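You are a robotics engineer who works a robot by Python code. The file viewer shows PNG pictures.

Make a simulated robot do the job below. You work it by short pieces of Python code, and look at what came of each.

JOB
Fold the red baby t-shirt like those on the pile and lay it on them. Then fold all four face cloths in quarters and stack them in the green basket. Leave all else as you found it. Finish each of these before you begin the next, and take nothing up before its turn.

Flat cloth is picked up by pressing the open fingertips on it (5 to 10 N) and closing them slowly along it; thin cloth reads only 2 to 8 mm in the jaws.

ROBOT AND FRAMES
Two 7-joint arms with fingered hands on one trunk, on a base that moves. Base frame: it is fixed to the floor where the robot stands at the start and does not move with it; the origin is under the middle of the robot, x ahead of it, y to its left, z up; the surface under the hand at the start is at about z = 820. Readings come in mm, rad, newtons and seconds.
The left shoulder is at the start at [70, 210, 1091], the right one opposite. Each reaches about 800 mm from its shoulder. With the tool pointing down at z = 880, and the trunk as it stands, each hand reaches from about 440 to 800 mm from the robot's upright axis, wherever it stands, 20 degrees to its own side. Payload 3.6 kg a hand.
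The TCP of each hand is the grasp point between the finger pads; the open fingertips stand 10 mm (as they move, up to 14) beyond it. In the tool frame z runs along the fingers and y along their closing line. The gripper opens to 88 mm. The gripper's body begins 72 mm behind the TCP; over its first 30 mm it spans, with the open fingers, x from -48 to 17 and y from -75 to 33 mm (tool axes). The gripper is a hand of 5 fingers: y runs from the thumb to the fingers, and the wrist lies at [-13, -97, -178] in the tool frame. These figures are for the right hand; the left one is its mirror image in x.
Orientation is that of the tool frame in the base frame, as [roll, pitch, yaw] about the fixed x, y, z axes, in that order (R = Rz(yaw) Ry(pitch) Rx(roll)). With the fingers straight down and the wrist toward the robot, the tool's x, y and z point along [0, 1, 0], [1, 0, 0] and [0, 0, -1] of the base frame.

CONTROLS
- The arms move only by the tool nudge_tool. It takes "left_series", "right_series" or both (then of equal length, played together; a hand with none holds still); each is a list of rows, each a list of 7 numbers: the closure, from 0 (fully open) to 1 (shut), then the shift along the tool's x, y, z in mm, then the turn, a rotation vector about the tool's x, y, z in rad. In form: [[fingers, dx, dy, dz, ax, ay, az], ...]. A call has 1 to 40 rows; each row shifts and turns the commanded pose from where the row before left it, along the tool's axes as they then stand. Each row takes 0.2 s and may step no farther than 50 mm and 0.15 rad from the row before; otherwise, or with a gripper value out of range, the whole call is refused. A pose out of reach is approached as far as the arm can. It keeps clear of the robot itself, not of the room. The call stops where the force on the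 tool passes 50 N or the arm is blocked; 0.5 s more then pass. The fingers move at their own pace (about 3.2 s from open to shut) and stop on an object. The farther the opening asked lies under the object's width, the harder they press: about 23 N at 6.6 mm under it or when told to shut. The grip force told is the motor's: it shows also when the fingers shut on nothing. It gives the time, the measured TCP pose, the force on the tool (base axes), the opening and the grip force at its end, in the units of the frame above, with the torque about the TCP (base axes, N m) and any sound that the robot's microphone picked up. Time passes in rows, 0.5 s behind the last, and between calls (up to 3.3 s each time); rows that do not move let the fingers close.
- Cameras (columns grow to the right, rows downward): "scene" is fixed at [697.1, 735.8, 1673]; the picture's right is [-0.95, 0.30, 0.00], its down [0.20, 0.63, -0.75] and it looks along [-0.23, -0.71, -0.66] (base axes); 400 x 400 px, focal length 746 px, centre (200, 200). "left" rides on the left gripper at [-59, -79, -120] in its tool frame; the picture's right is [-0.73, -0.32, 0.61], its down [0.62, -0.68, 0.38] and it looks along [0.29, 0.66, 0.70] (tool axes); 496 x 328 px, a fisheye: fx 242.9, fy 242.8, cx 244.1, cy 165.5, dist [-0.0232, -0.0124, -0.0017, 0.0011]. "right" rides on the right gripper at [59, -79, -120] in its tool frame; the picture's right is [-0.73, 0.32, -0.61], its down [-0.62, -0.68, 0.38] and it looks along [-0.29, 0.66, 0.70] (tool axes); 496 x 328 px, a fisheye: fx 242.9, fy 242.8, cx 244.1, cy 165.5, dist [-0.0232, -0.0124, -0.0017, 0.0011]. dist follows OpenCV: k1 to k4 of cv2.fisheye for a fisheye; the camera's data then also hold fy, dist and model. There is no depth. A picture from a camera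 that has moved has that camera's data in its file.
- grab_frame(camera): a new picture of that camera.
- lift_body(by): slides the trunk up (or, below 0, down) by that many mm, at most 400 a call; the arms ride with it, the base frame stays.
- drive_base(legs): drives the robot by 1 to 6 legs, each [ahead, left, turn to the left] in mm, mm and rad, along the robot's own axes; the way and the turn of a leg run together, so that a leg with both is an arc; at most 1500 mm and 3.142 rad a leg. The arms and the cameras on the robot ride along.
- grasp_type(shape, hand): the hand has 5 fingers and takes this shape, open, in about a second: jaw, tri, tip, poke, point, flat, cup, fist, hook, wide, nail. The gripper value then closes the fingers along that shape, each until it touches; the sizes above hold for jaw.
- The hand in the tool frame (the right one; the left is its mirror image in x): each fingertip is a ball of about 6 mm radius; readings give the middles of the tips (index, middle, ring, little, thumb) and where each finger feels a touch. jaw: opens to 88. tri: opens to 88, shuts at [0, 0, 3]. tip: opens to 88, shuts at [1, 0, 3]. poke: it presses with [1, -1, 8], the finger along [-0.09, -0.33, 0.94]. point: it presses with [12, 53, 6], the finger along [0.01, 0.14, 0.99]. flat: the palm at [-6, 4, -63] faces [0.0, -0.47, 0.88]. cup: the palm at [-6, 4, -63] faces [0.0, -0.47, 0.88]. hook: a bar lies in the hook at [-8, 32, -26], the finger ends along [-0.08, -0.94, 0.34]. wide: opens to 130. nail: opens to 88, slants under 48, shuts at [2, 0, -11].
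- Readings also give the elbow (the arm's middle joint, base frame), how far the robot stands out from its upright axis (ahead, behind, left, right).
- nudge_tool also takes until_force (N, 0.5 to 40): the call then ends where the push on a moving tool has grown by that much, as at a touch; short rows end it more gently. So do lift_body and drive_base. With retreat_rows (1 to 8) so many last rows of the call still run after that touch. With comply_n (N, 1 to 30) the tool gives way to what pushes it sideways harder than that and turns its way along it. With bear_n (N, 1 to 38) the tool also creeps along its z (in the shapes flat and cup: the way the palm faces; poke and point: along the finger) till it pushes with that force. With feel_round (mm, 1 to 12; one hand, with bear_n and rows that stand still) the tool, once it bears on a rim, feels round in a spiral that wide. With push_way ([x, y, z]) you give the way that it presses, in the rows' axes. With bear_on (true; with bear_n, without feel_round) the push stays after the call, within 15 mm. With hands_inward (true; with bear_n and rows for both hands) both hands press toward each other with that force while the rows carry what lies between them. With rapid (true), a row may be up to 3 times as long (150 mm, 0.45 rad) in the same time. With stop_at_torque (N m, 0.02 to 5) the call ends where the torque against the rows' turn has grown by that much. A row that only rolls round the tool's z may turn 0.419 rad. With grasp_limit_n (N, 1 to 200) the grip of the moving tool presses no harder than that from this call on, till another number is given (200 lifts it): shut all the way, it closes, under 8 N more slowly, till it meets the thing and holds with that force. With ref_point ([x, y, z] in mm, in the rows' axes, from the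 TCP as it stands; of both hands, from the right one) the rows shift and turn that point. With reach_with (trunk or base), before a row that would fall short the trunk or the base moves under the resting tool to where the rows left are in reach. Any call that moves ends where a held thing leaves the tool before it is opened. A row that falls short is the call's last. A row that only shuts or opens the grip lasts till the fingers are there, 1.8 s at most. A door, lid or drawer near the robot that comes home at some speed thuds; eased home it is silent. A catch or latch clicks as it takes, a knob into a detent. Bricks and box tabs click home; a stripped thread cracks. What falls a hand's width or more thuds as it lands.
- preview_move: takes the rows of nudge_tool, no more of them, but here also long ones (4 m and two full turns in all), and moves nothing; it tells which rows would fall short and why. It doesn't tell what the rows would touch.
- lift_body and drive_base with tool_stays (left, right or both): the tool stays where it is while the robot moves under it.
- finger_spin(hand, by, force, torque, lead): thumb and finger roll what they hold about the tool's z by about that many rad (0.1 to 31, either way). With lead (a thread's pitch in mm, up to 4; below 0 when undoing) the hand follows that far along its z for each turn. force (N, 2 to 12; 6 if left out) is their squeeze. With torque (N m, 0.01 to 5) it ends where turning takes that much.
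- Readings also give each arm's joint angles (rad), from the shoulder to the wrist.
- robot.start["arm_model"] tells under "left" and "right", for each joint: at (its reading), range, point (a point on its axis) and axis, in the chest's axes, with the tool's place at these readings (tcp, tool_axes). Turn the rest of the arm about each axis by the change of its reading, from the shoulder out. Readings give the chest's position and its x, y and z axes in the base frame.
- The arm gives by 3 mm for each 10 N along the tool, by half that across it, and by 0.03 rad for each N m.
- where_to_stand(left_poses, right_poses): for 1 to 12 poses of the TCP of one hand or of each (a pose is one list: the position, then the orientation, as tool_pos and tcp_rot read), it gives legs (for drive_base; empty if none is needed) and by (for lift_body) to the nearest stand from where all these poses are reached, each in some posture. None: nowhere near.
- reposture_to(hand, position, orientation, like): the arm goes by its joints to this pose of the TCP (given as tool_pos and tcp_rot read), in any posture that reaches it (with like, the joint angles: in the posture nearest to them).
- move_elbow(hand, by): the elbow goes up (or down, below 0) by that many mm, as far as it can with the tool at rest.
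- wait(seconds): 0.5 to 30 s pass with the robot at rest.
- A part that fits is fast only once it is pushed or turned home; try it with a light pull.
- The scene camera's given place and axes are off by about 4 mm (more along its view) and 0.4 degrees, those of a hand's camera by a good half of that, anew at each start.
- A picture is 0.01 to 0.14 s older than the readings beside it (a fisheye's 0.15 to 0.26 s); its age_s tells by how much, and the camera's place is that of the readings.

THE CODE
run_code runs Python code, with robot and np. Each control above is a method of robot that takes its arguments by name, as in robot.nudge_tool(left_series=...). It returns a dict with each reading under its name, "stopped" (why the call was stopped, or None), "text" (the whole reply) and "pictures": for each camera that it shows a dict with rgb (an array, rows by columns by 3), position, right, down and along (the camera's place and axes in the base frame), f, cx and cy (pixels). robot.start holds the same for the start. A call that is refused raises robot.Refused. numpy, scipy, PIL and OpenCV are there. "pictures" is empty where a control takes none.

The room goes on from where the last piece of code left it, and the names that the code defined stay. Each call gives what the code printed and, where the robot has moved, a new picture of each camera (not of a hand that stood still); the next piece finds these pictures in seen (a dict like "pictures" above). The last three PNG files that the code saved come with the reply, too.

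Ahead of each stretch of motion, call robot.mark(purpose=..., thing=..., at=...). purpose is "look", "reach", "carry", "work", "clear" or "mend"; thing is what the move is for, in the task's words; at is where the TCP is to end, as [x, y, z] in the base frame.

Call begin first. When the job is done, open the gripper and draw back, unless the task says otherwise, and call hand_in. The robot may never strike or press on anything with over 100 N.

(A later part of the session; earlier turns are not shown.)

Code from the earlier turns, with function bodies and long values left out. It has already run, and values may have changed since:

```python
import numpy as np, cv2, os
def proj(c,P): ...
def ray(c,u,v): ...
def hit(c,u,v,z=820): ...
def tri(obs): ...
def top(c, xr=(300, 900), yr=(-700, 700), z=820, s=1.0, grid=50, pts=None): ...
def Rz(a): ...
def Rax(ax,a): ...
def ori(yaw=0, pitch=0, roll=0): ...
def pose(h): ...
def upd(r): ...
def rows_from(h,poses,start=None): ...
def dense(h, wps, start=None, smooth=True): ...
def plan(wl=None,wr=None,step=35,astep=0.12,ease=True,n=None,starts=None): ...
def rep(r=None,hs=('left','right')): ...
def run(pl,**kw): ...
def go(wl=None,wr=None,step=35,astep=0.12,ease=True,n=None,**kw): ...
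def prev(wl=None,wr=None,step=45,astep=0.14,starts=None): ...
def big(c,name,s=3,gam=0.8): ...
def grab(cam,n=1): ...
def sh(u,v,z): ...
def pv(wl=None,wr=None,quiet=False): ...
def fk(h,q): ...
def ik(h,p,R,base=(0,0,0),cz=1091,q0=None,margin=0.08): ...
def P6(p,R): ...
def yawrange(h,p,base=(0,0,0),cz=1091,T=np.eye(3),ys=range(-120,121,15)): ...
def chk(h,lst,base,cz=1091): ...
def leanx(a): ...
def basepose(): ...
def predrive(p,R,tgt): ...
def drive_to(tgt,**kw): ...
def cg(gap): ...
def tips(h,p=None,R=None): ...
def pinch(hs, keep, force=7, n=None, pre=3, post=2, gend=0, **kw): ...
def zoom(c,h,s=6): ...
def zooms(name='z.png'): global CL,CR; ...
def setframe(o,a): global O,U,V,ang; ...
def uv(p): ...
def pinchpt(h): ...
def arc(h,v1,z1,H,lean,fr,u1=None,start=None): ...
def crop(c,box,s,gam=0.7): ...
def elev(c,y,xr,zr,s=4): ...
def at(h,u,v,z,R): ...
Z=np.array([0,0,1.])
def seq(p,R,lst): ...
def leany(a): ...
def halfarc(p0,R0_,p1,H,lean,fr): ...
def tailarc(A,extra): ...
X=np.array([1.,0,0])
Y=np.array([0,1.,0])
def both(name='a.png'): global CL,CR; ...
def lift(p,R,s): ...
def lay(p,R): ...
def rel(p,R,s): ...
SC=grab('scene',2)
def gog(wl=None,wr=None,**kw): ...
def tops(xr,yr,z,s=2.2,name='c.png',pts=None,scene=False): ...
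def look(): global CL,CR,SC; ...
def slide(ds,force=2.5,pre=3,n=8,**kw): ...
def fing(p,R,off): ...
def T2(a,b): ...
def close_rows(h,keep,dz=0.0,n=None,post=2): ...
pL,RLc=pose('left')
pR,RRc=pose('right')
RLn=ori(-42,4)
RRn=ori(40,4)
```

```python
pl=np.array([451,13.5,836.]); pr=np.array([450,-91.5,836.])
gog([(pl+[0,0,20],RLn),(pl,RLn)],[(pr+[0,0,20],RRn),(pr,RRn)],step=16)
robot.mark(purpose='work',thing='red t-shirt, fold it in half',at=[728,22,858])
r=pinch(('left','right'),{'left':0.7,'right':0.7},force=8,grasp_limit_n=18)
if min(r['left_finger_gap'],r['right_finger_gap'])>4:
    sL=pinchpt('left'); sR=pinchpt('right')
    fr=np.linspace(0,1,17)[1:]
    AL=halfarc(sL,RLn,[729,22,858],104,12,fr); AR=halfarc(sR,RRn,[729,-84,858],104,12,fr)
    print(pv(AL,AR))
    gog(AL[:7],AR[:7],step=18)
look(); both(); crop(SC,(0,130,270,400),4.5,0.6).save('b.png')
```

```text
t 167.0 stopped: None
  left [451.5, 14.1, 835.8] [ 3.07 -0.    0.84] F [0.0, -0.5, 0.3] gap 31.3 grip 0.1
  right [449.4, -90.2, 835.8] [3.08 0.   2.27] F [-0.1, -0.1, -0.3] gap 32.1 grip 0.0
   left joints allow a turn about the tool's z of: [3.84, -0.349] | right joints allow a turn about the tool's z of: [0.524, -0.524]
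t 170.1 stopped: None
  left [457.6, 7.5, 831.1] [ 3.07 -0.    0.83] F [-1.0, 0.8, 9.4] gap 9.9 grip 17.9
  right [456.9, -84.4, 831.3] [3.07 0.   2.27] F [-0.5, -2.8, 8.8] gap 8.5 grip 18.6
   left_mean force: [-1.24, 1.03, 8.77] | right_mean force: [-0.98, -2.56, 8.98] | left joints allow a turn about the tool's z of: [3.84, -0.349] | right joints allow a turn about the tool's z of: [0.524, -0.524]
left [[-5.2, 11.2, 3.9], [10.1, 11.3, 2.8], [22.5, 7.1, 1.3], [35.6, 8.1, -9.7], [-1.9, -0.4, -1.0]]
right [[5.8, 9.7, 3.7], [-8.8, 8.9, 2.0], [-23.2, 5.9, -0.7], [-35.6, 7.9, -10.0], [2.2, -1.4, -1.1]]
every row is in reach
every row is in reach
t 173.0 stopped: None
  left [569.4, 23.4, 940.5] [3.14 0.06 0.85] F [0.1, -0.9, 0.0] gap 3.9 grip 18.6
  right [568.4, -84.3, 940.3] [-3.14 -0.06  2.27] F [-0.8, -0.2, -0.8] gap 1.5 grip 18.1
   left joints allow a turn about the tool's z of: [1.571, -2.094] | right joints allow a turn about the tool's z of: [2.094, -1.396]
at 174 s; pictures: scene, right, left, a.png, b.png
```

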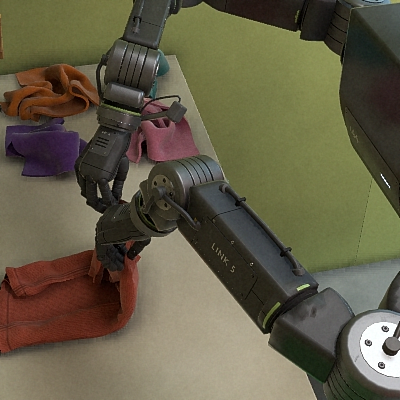

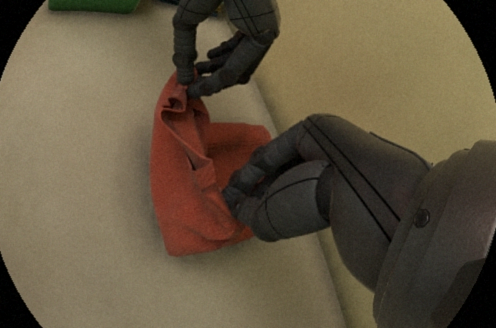

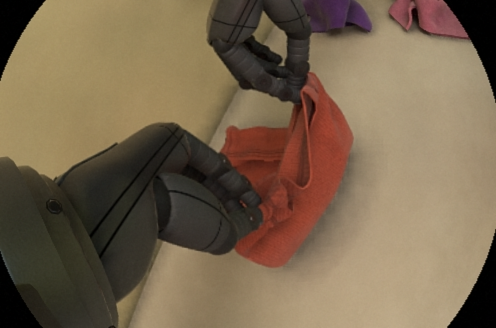

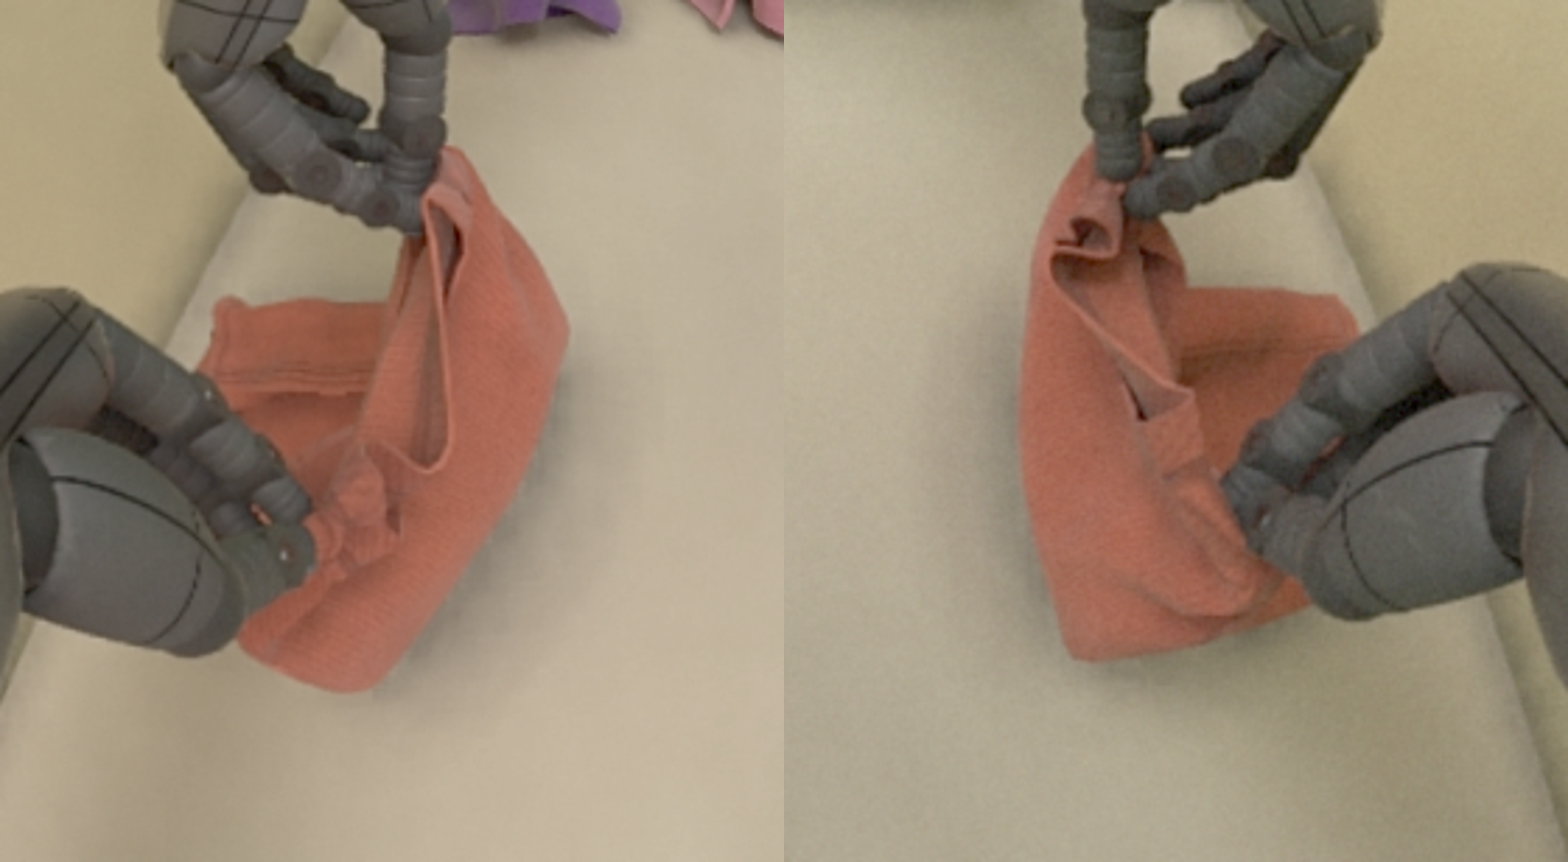

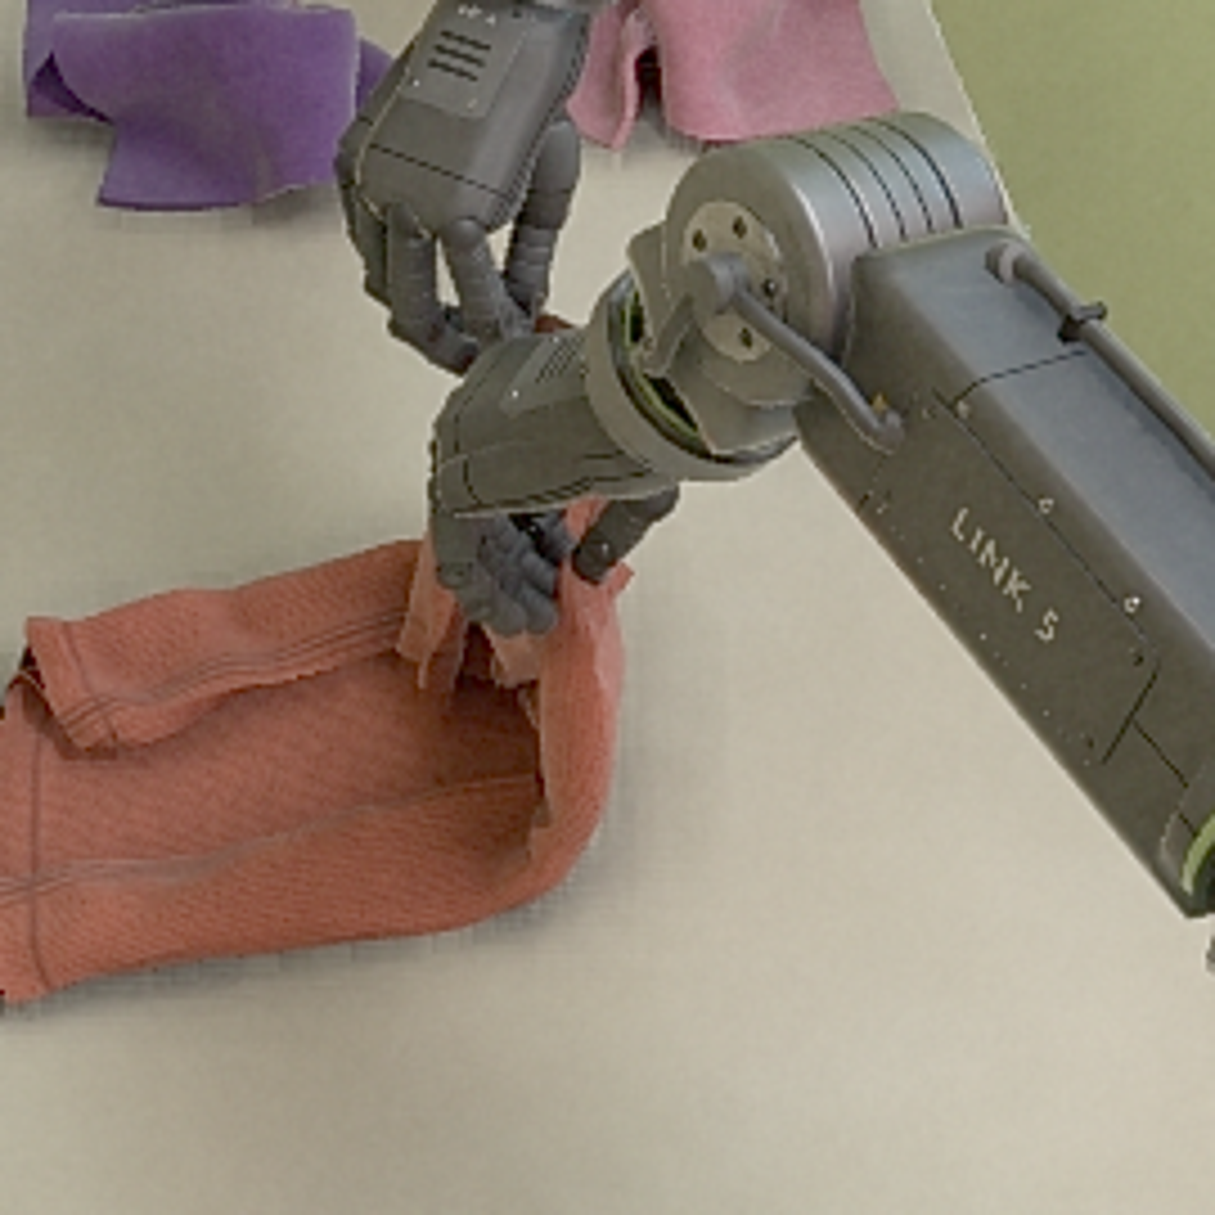

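```python
n=len(AL[7:])
wl=[(p+np.array([0,5*min(1,(i+1)/4),0]),R,None) for i,(p,R,g) in enumerate(AL[7:])]
wr=[(p+np.array([0,-4*min(1,(i+1)/4),0]),R,None) for i,(p,R,g) in enumerate(AR[7:])]
gog(wl,wr,step=18)
look(); both(); tops((540,820),(-160,90),835,2.6)
```

```text
t 177.3 stopped: None
  left [726.8, 29.0, 858.1] [-3.05  0.13  0.85] F [0.4, -1.5, 1.2] gap 3.9 grip 17.9
  right [727.0, -91.6, 857.4] [-3.05 -0.13  2.26] F [0.3, 0.1, 0.3] gap 0.5 grip 18.1
   left joints allow a turn about the tool's z of: [0.524, -1.571] | right joints allow a turn about the tool's z of: [1.571, -0.175]
at 179 s; pictures: scene, right, left, a.png, c.png
```

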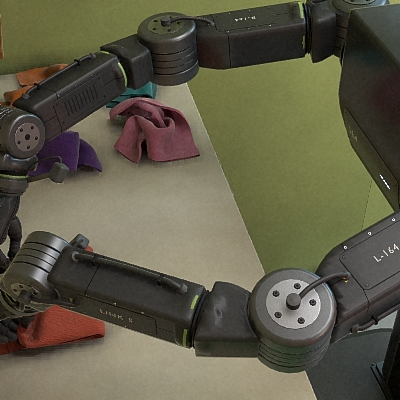

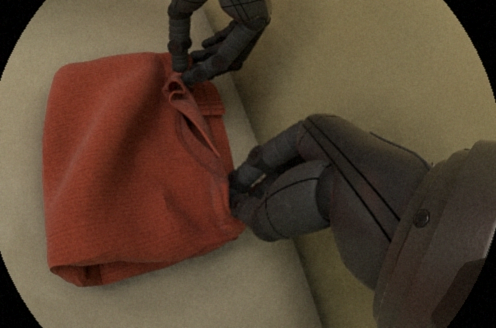

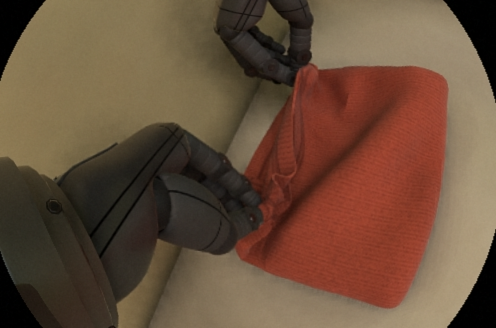

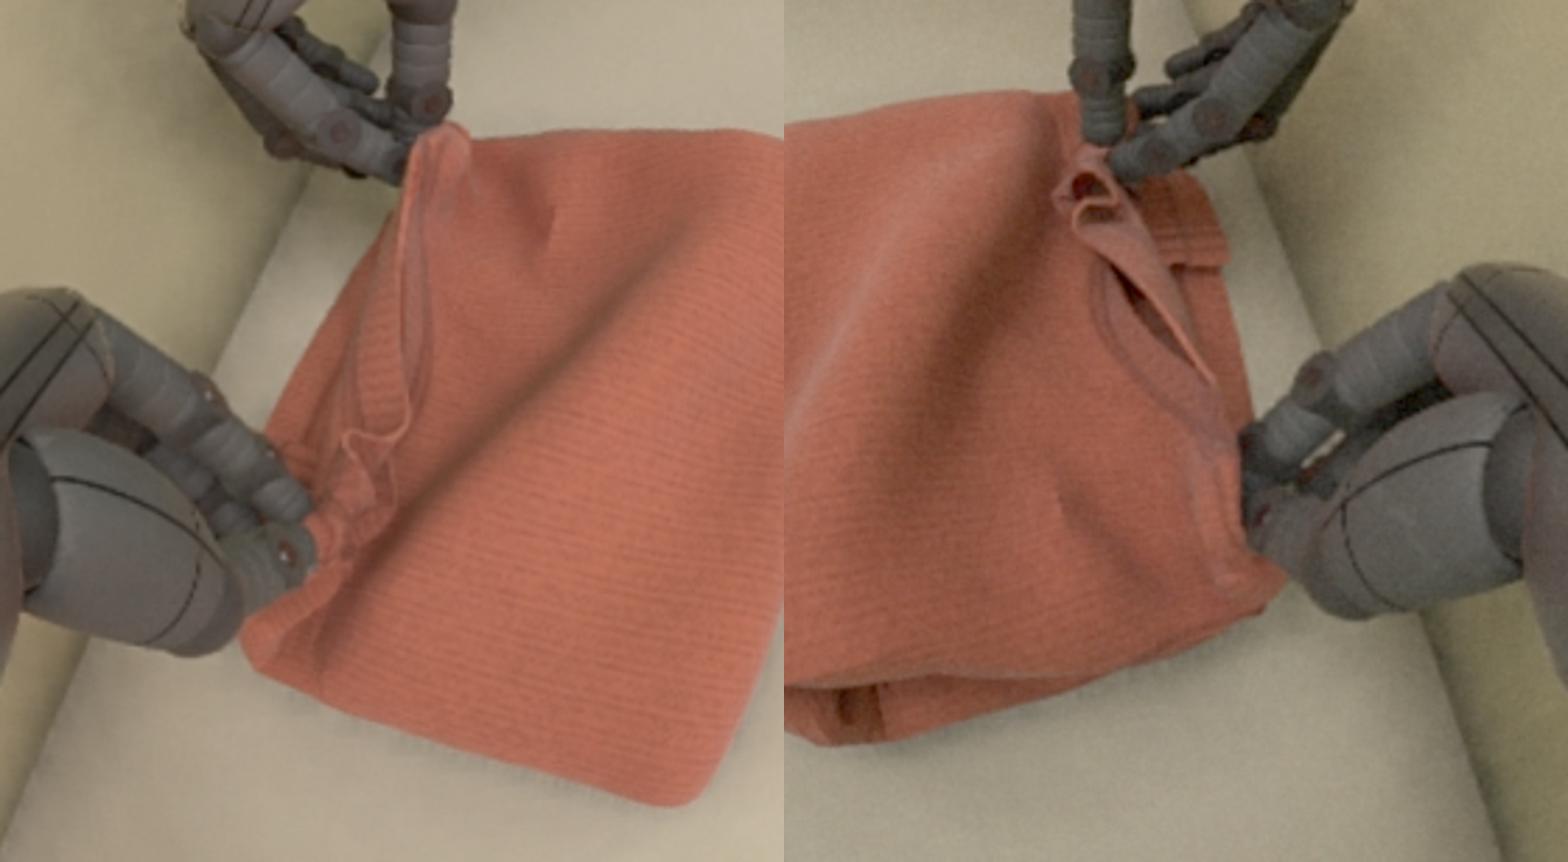

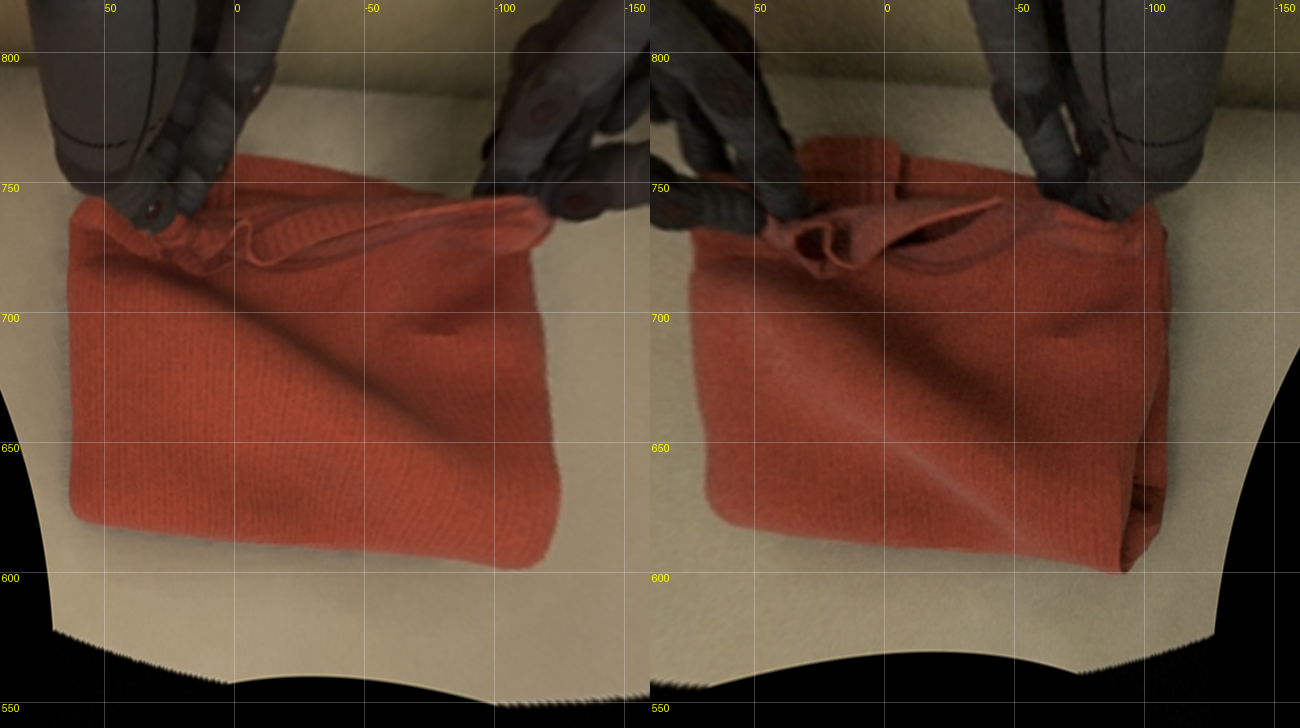

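```python
pL,RLc=pose('left'); pR,RRc=pose('right')
def rel(p,R,s,d0):
    L=[(d0*.5,0,1),(d0,0,1)]+[(d0+d,a,g) for d,a,g in [(0*X-2*Z,-1,cg(9)),(2*X-3*Z+s*1*Y,-3,cg(15)),(4*X-3*Z+s*2*Y,-5,cg(21)),(6*X-2*Z+s*3*Y,-7,cg(26)),(7*X+4*Z+s*4*Y,-9,cg(26)),(6*X+18*Z+s*6*Y,-11,cg(26)),(-4*X+40*Z+s*12*Y,-12,cg(30)),(-26*X+56*Z+s*28*Y,-12,cg(34)),(-46*X+60*Z+s*46*Y,-12,cg(38)),(-56*X+58*Z+s*56*Y,-12,cg(40))]]
    return [(p+d,leany(a)@R,g) for d,a,g in L]
pl={'left':rel(pL,RLc,1,np.array([-1,-8,-3.])),'right':rel(pR,RRc,-1,np.array([-6,-5,-3.]))}
robot.mark(purpose='clear',thing='red t-shirt, shoulders',at=[float(v) for v in pl['left'][-1][0]])
if pv(pl['left'],pl['right']).startswith('every'): run(pl)
look(); both(); tops((540,820),(-160,90),845,2.6); crop(SC,(0,160,240,400),4.5,0.6).save('b.png')
```

```text
every row is in reach
t 182.3 stopped: None
  left [669.6, 77.1, 913.1] [ 3.07 -0.    0.84] F [0.6, -0.6, 0.7] gap 40.1 grip 0.0
  right [664.1, -152.7, 913.4] [3.07 0.   2.26] F [-0.2, 0.2, 0.0] gap 37.9 grip 0.1
   left joints allow a turn about the tool's z of: [1.047, -2.094] | right joints allow a turn about the tool's z of: [2.094, -1.047]
at 182 s; pictures: scene, right, left, a.png, c.png, b.png
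```

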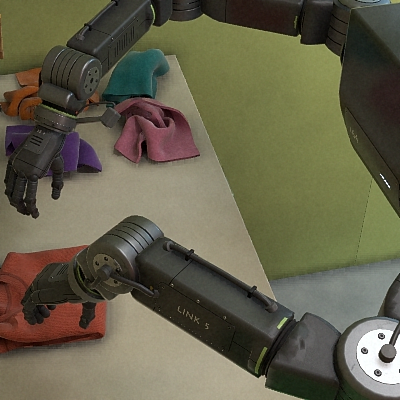

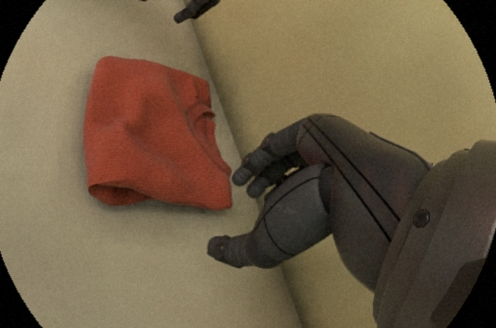

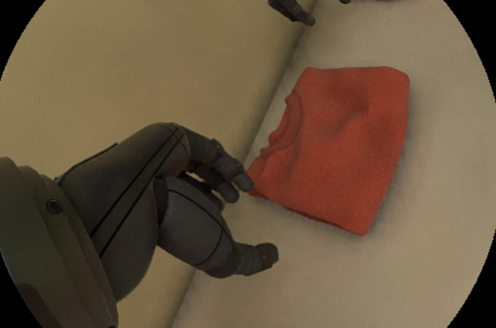

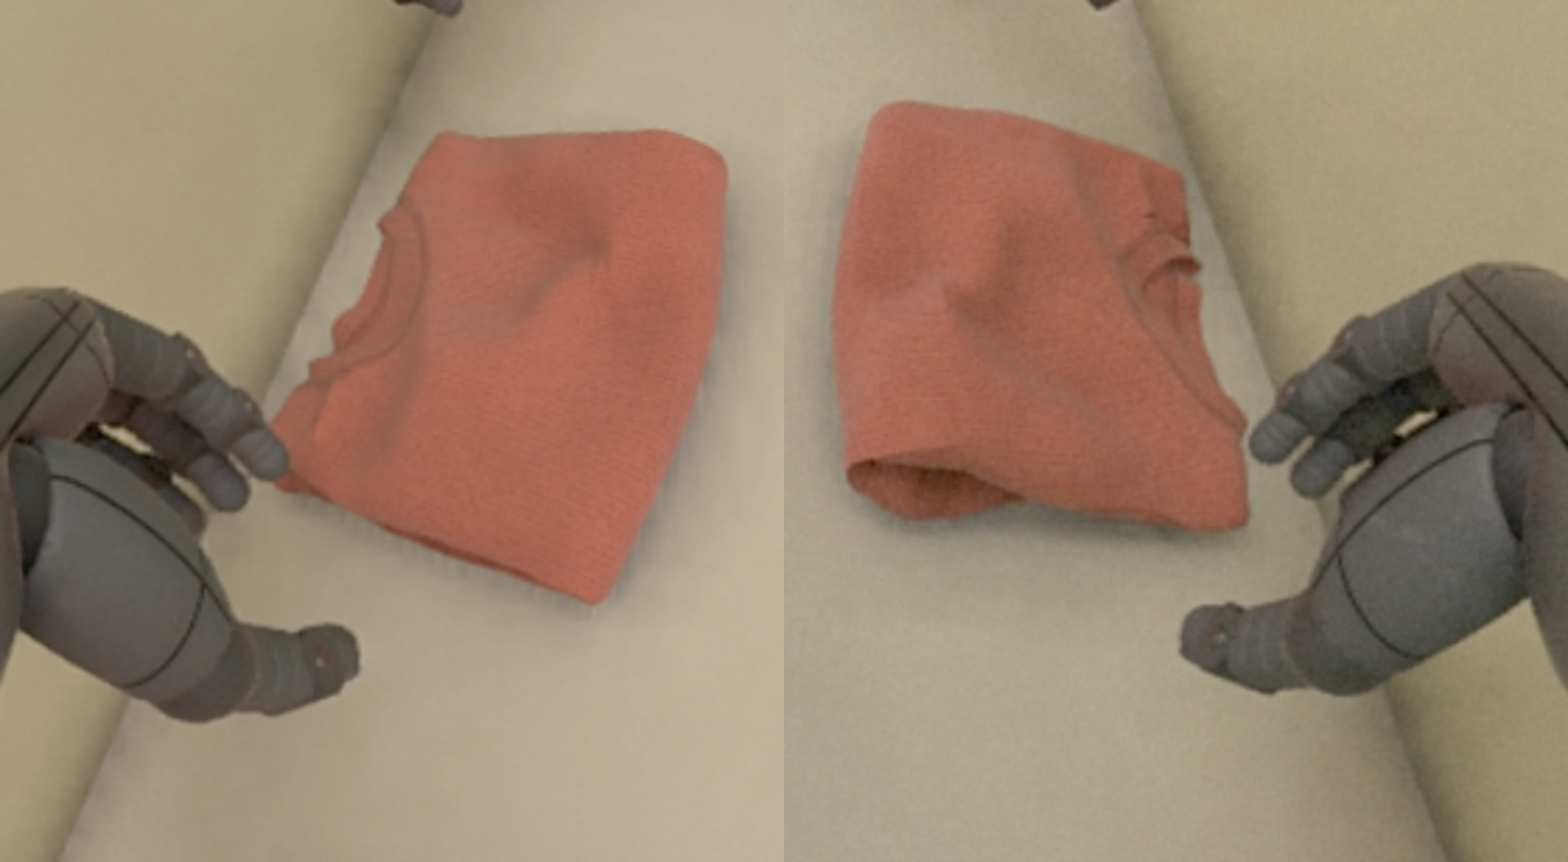

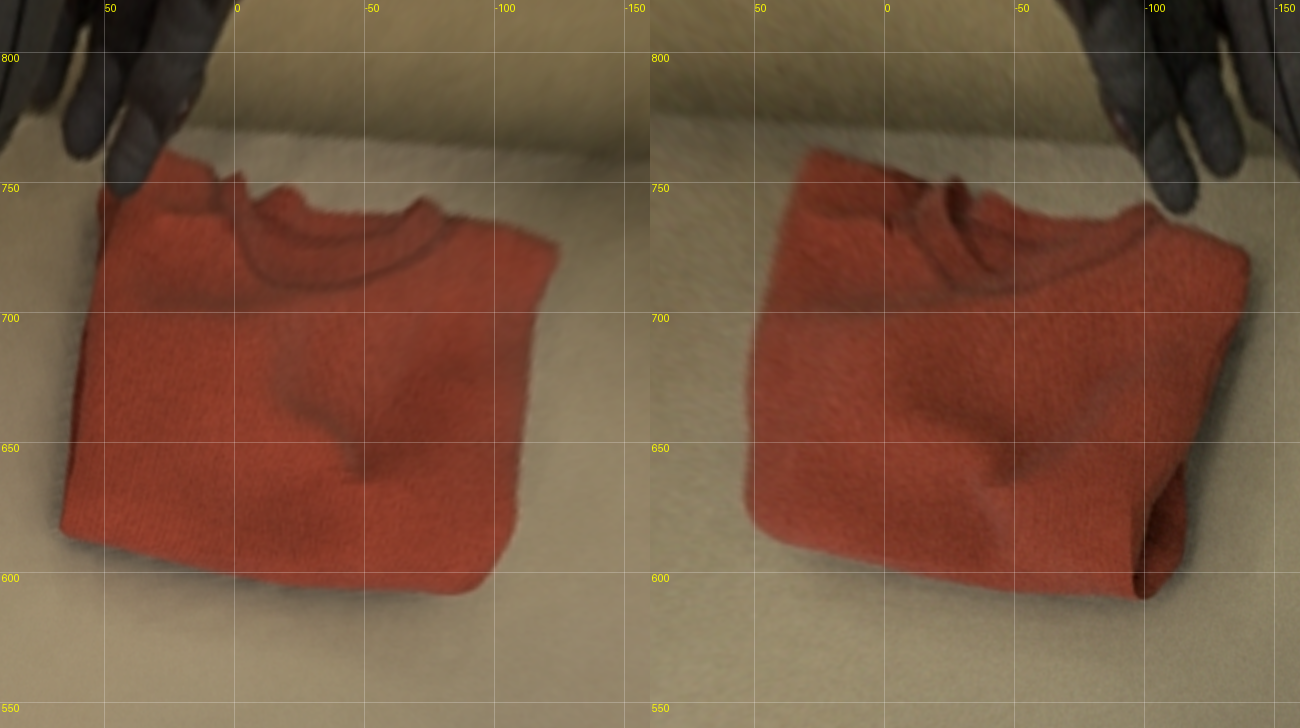

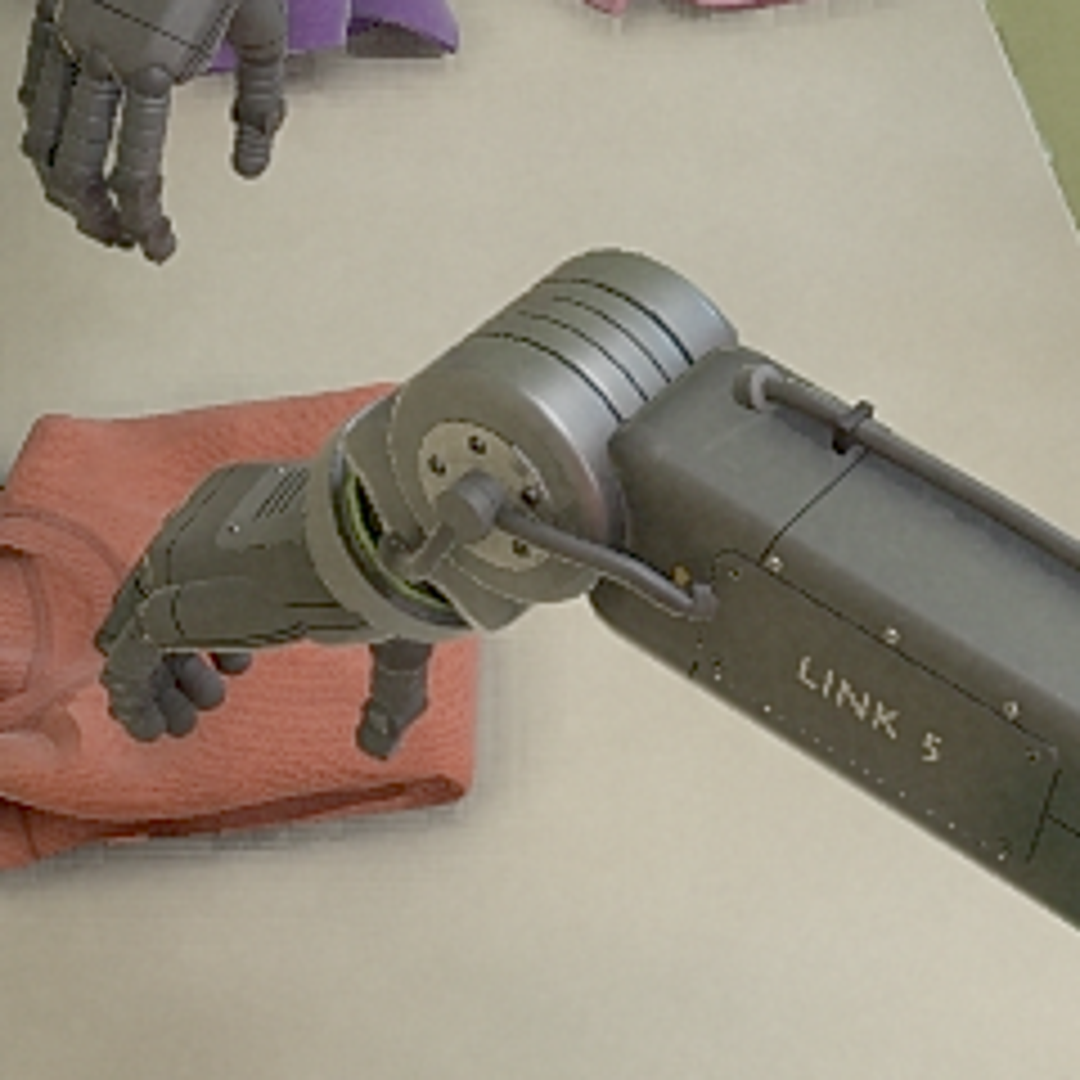

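```python
RLg=ori(-88,22); RRg=ori(76,22)
robot.mark(purpose='reach',thing='folded red t-shirt, both sides',at=[690,48,837])
gog([([682,62,900],ori(-68,14),cg(34)),([690,52,878],RLg)],[([668,-130,900],ori(60,14),cg(34)),([672,-112,878],RRg)],step=25)
look(); both(); tops((560,800),(-170,100),826,2.8,pts=np.r_[tips('left'),tips('right')])
```

```text
t 184.7 stopped: None
  left [690.2, 52.1, 877.8] [2.75 0.   0.03] F [0.7, -0.6, 1.1] gap 34.7 grip 0.1
  right [671.6, -112.3, 877.8] [ 2.76 -0.01  2.9 ] F [0.7, -0.5, -1.2] gap 33.8 grip 0.0
   left joints allow a turn about the tool's z of: [0.175, -3.142] | right joints allow a turn about the tool's z of: [0.524, -0.524]
at 185 s; pictures: scene, right, left, a.png, c.png
```

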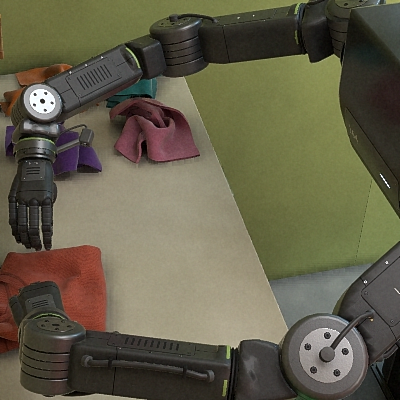

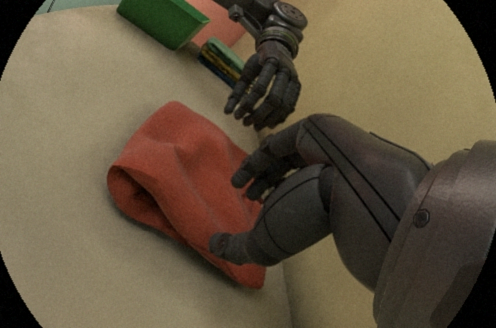

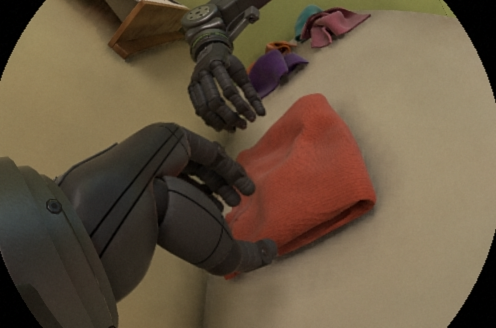

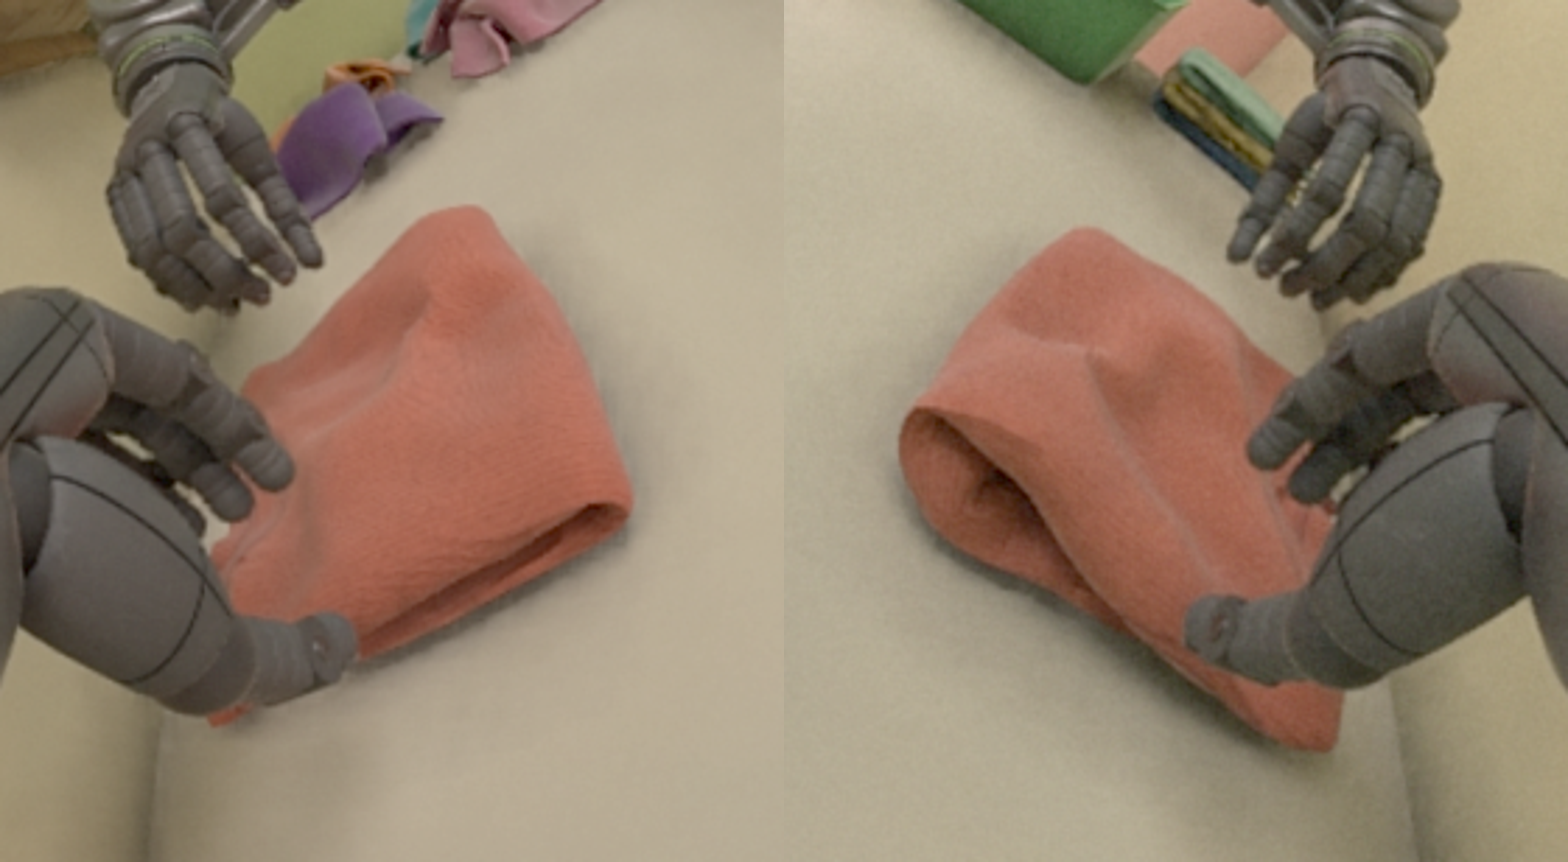

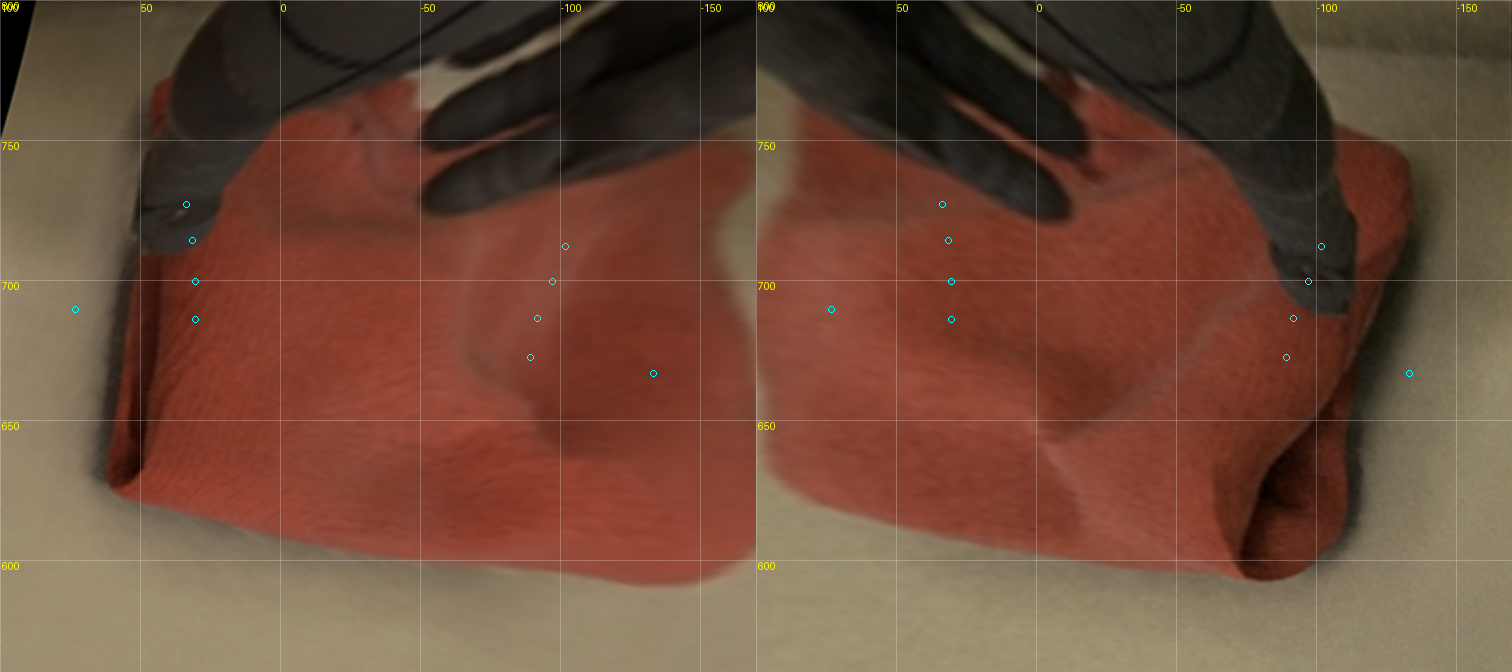

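```python
ZT=826.3
def scoop_pose(thumb_xy,R,g,zt=ZT):
    off=R@np.array([0,-(g/2+6),2.0]); return np.r_[thumb_xy,zt]-off
def scoop_rows(h,thumb_xy,R,g0,n,gend=10,zt=ZT,frac=1.0):
    y=R[:,1].copy(); y[2]=0; c=np.linalg.norm(y); y/=c; out=[]
    for i in range(1,n+1):
        g=g0+(gend-g0)*i/n
        out.append((scoop_pose(np.array(thumb_xy)+y[:2]*(g0-g)*c*frac,R,g,zt),R,cg(g)))
    p=out[-1][0]
    return out+[(p,R,1.0)]*4
tl=[692,61]; tr=[675,-131]
pl=scoop_pose(tl,RLg,38); pr=scoop_pose(tr,RRg,42)
gog([(pl+[0,2,20],RLg,cg(38)),(pl,RLg)],[(pr+[0,-2,20],RRg,cg(42)),(pr,RRg)],step=12)
r=run({'left':scoop_rows('left',tl,RLg,38,7),'right':scoop_rows('right',tr,RRg,42,7)},grasp_limit_n=16)
look(); both()
```

```text
t 186.3 stopped: None
  left [692.4, 39.1, 839.6] [2.76 0.   0.04] F [1.4, 0.3, 4.4] gap 38.1 grip 0.0
  right [680.7, -108.3, 840.1] [2.76 0.   2.9 ] F [0.5, -1.9, 4.5] gap 40.3 grip 0.0
   left_touch: [-, -, -, -, [-2.6, -29.5, 9.5]] | right_touch: [-, -, -, -, [2.8, -29.7, 9.3]] | left joints allow a turn about the tool's z of: [0.175, -0.873] | right joints allow a turn about the tool's z of: [0.524, -0.349]
t 189.6 stopped: None
  left [693.2, 25.9, 833.3] [2.75 0.   0.04] F [1.8, 1.4, 7.3] gap 8.3 grip 16.4
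  right [684.4, -92.1, 832.5] [2.75 0.   2.9 ] F [1.1, -1.7, 3.4] gap 9.9 grip 15.4
   left_mean force: [1.75, 1.25, 7.65] | right_mean force: [1.26, -1.84, 3.03] | left joints allow a turn about the tool's z of: [0.175, -0.698] | right joints allow a turn about the tool's z of: [0.524, -0.349]
at 190 s; pictures: scene, right, left, a.png
```

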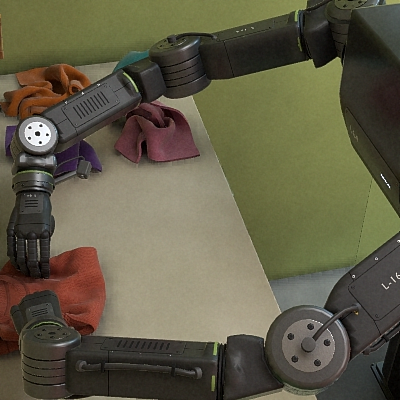

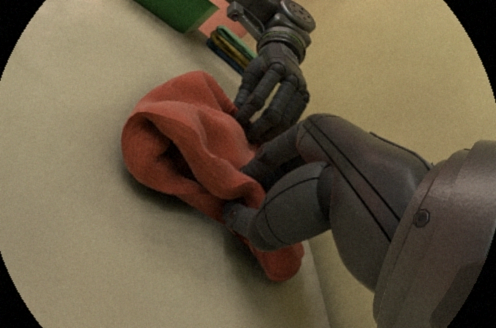

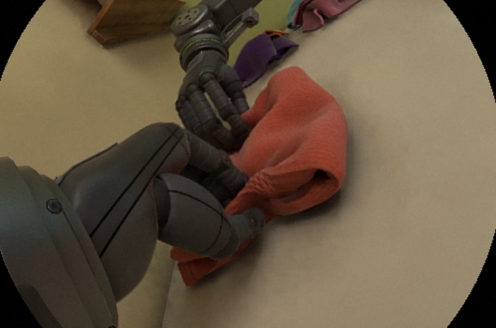

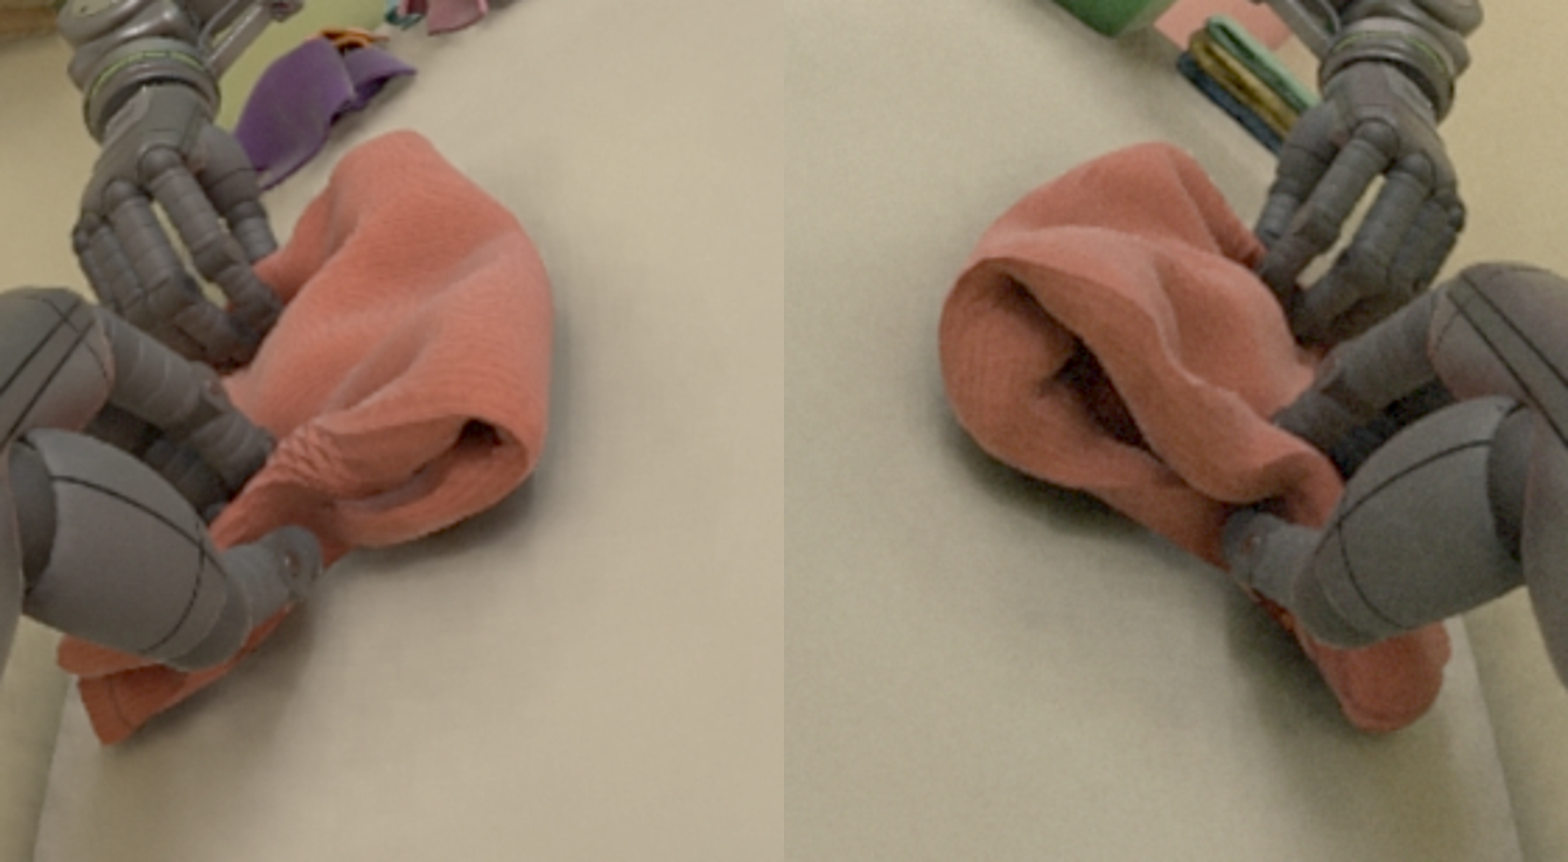

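```python
pL=pose('left')[0]; pR=pose('right')[0]
robot.mark(purpose='carry',thing='folded red t-shirt',at=[735,490,897])
gog([(pL+[0,3,35],None)],[(pR+[0,-3,35],None)],step=9)
look(); both(); crop(SC,(0,200,200,400),5,0.6).save('b.png')
```

```text
t 191.1 stopped: None
  left [693.2, 28.4, 864.9] [2.75 0.   0.04] F [1.2, -0.7, 0.5] gap 7.7 grip 15.6
  right [684.8, -95.0, 865.0] [2.76 0.   2.9 ] F [1.3, 0.0, -2.3] gap 9.0 grip 16.1
   left joints allow a turn about the tool's z of: [0.175, -3.142] | right joints allow a turn about the tool's z of: [0.524, -0.349]
at 191 s; pictures: scene, right, left, a.png, b.png
```

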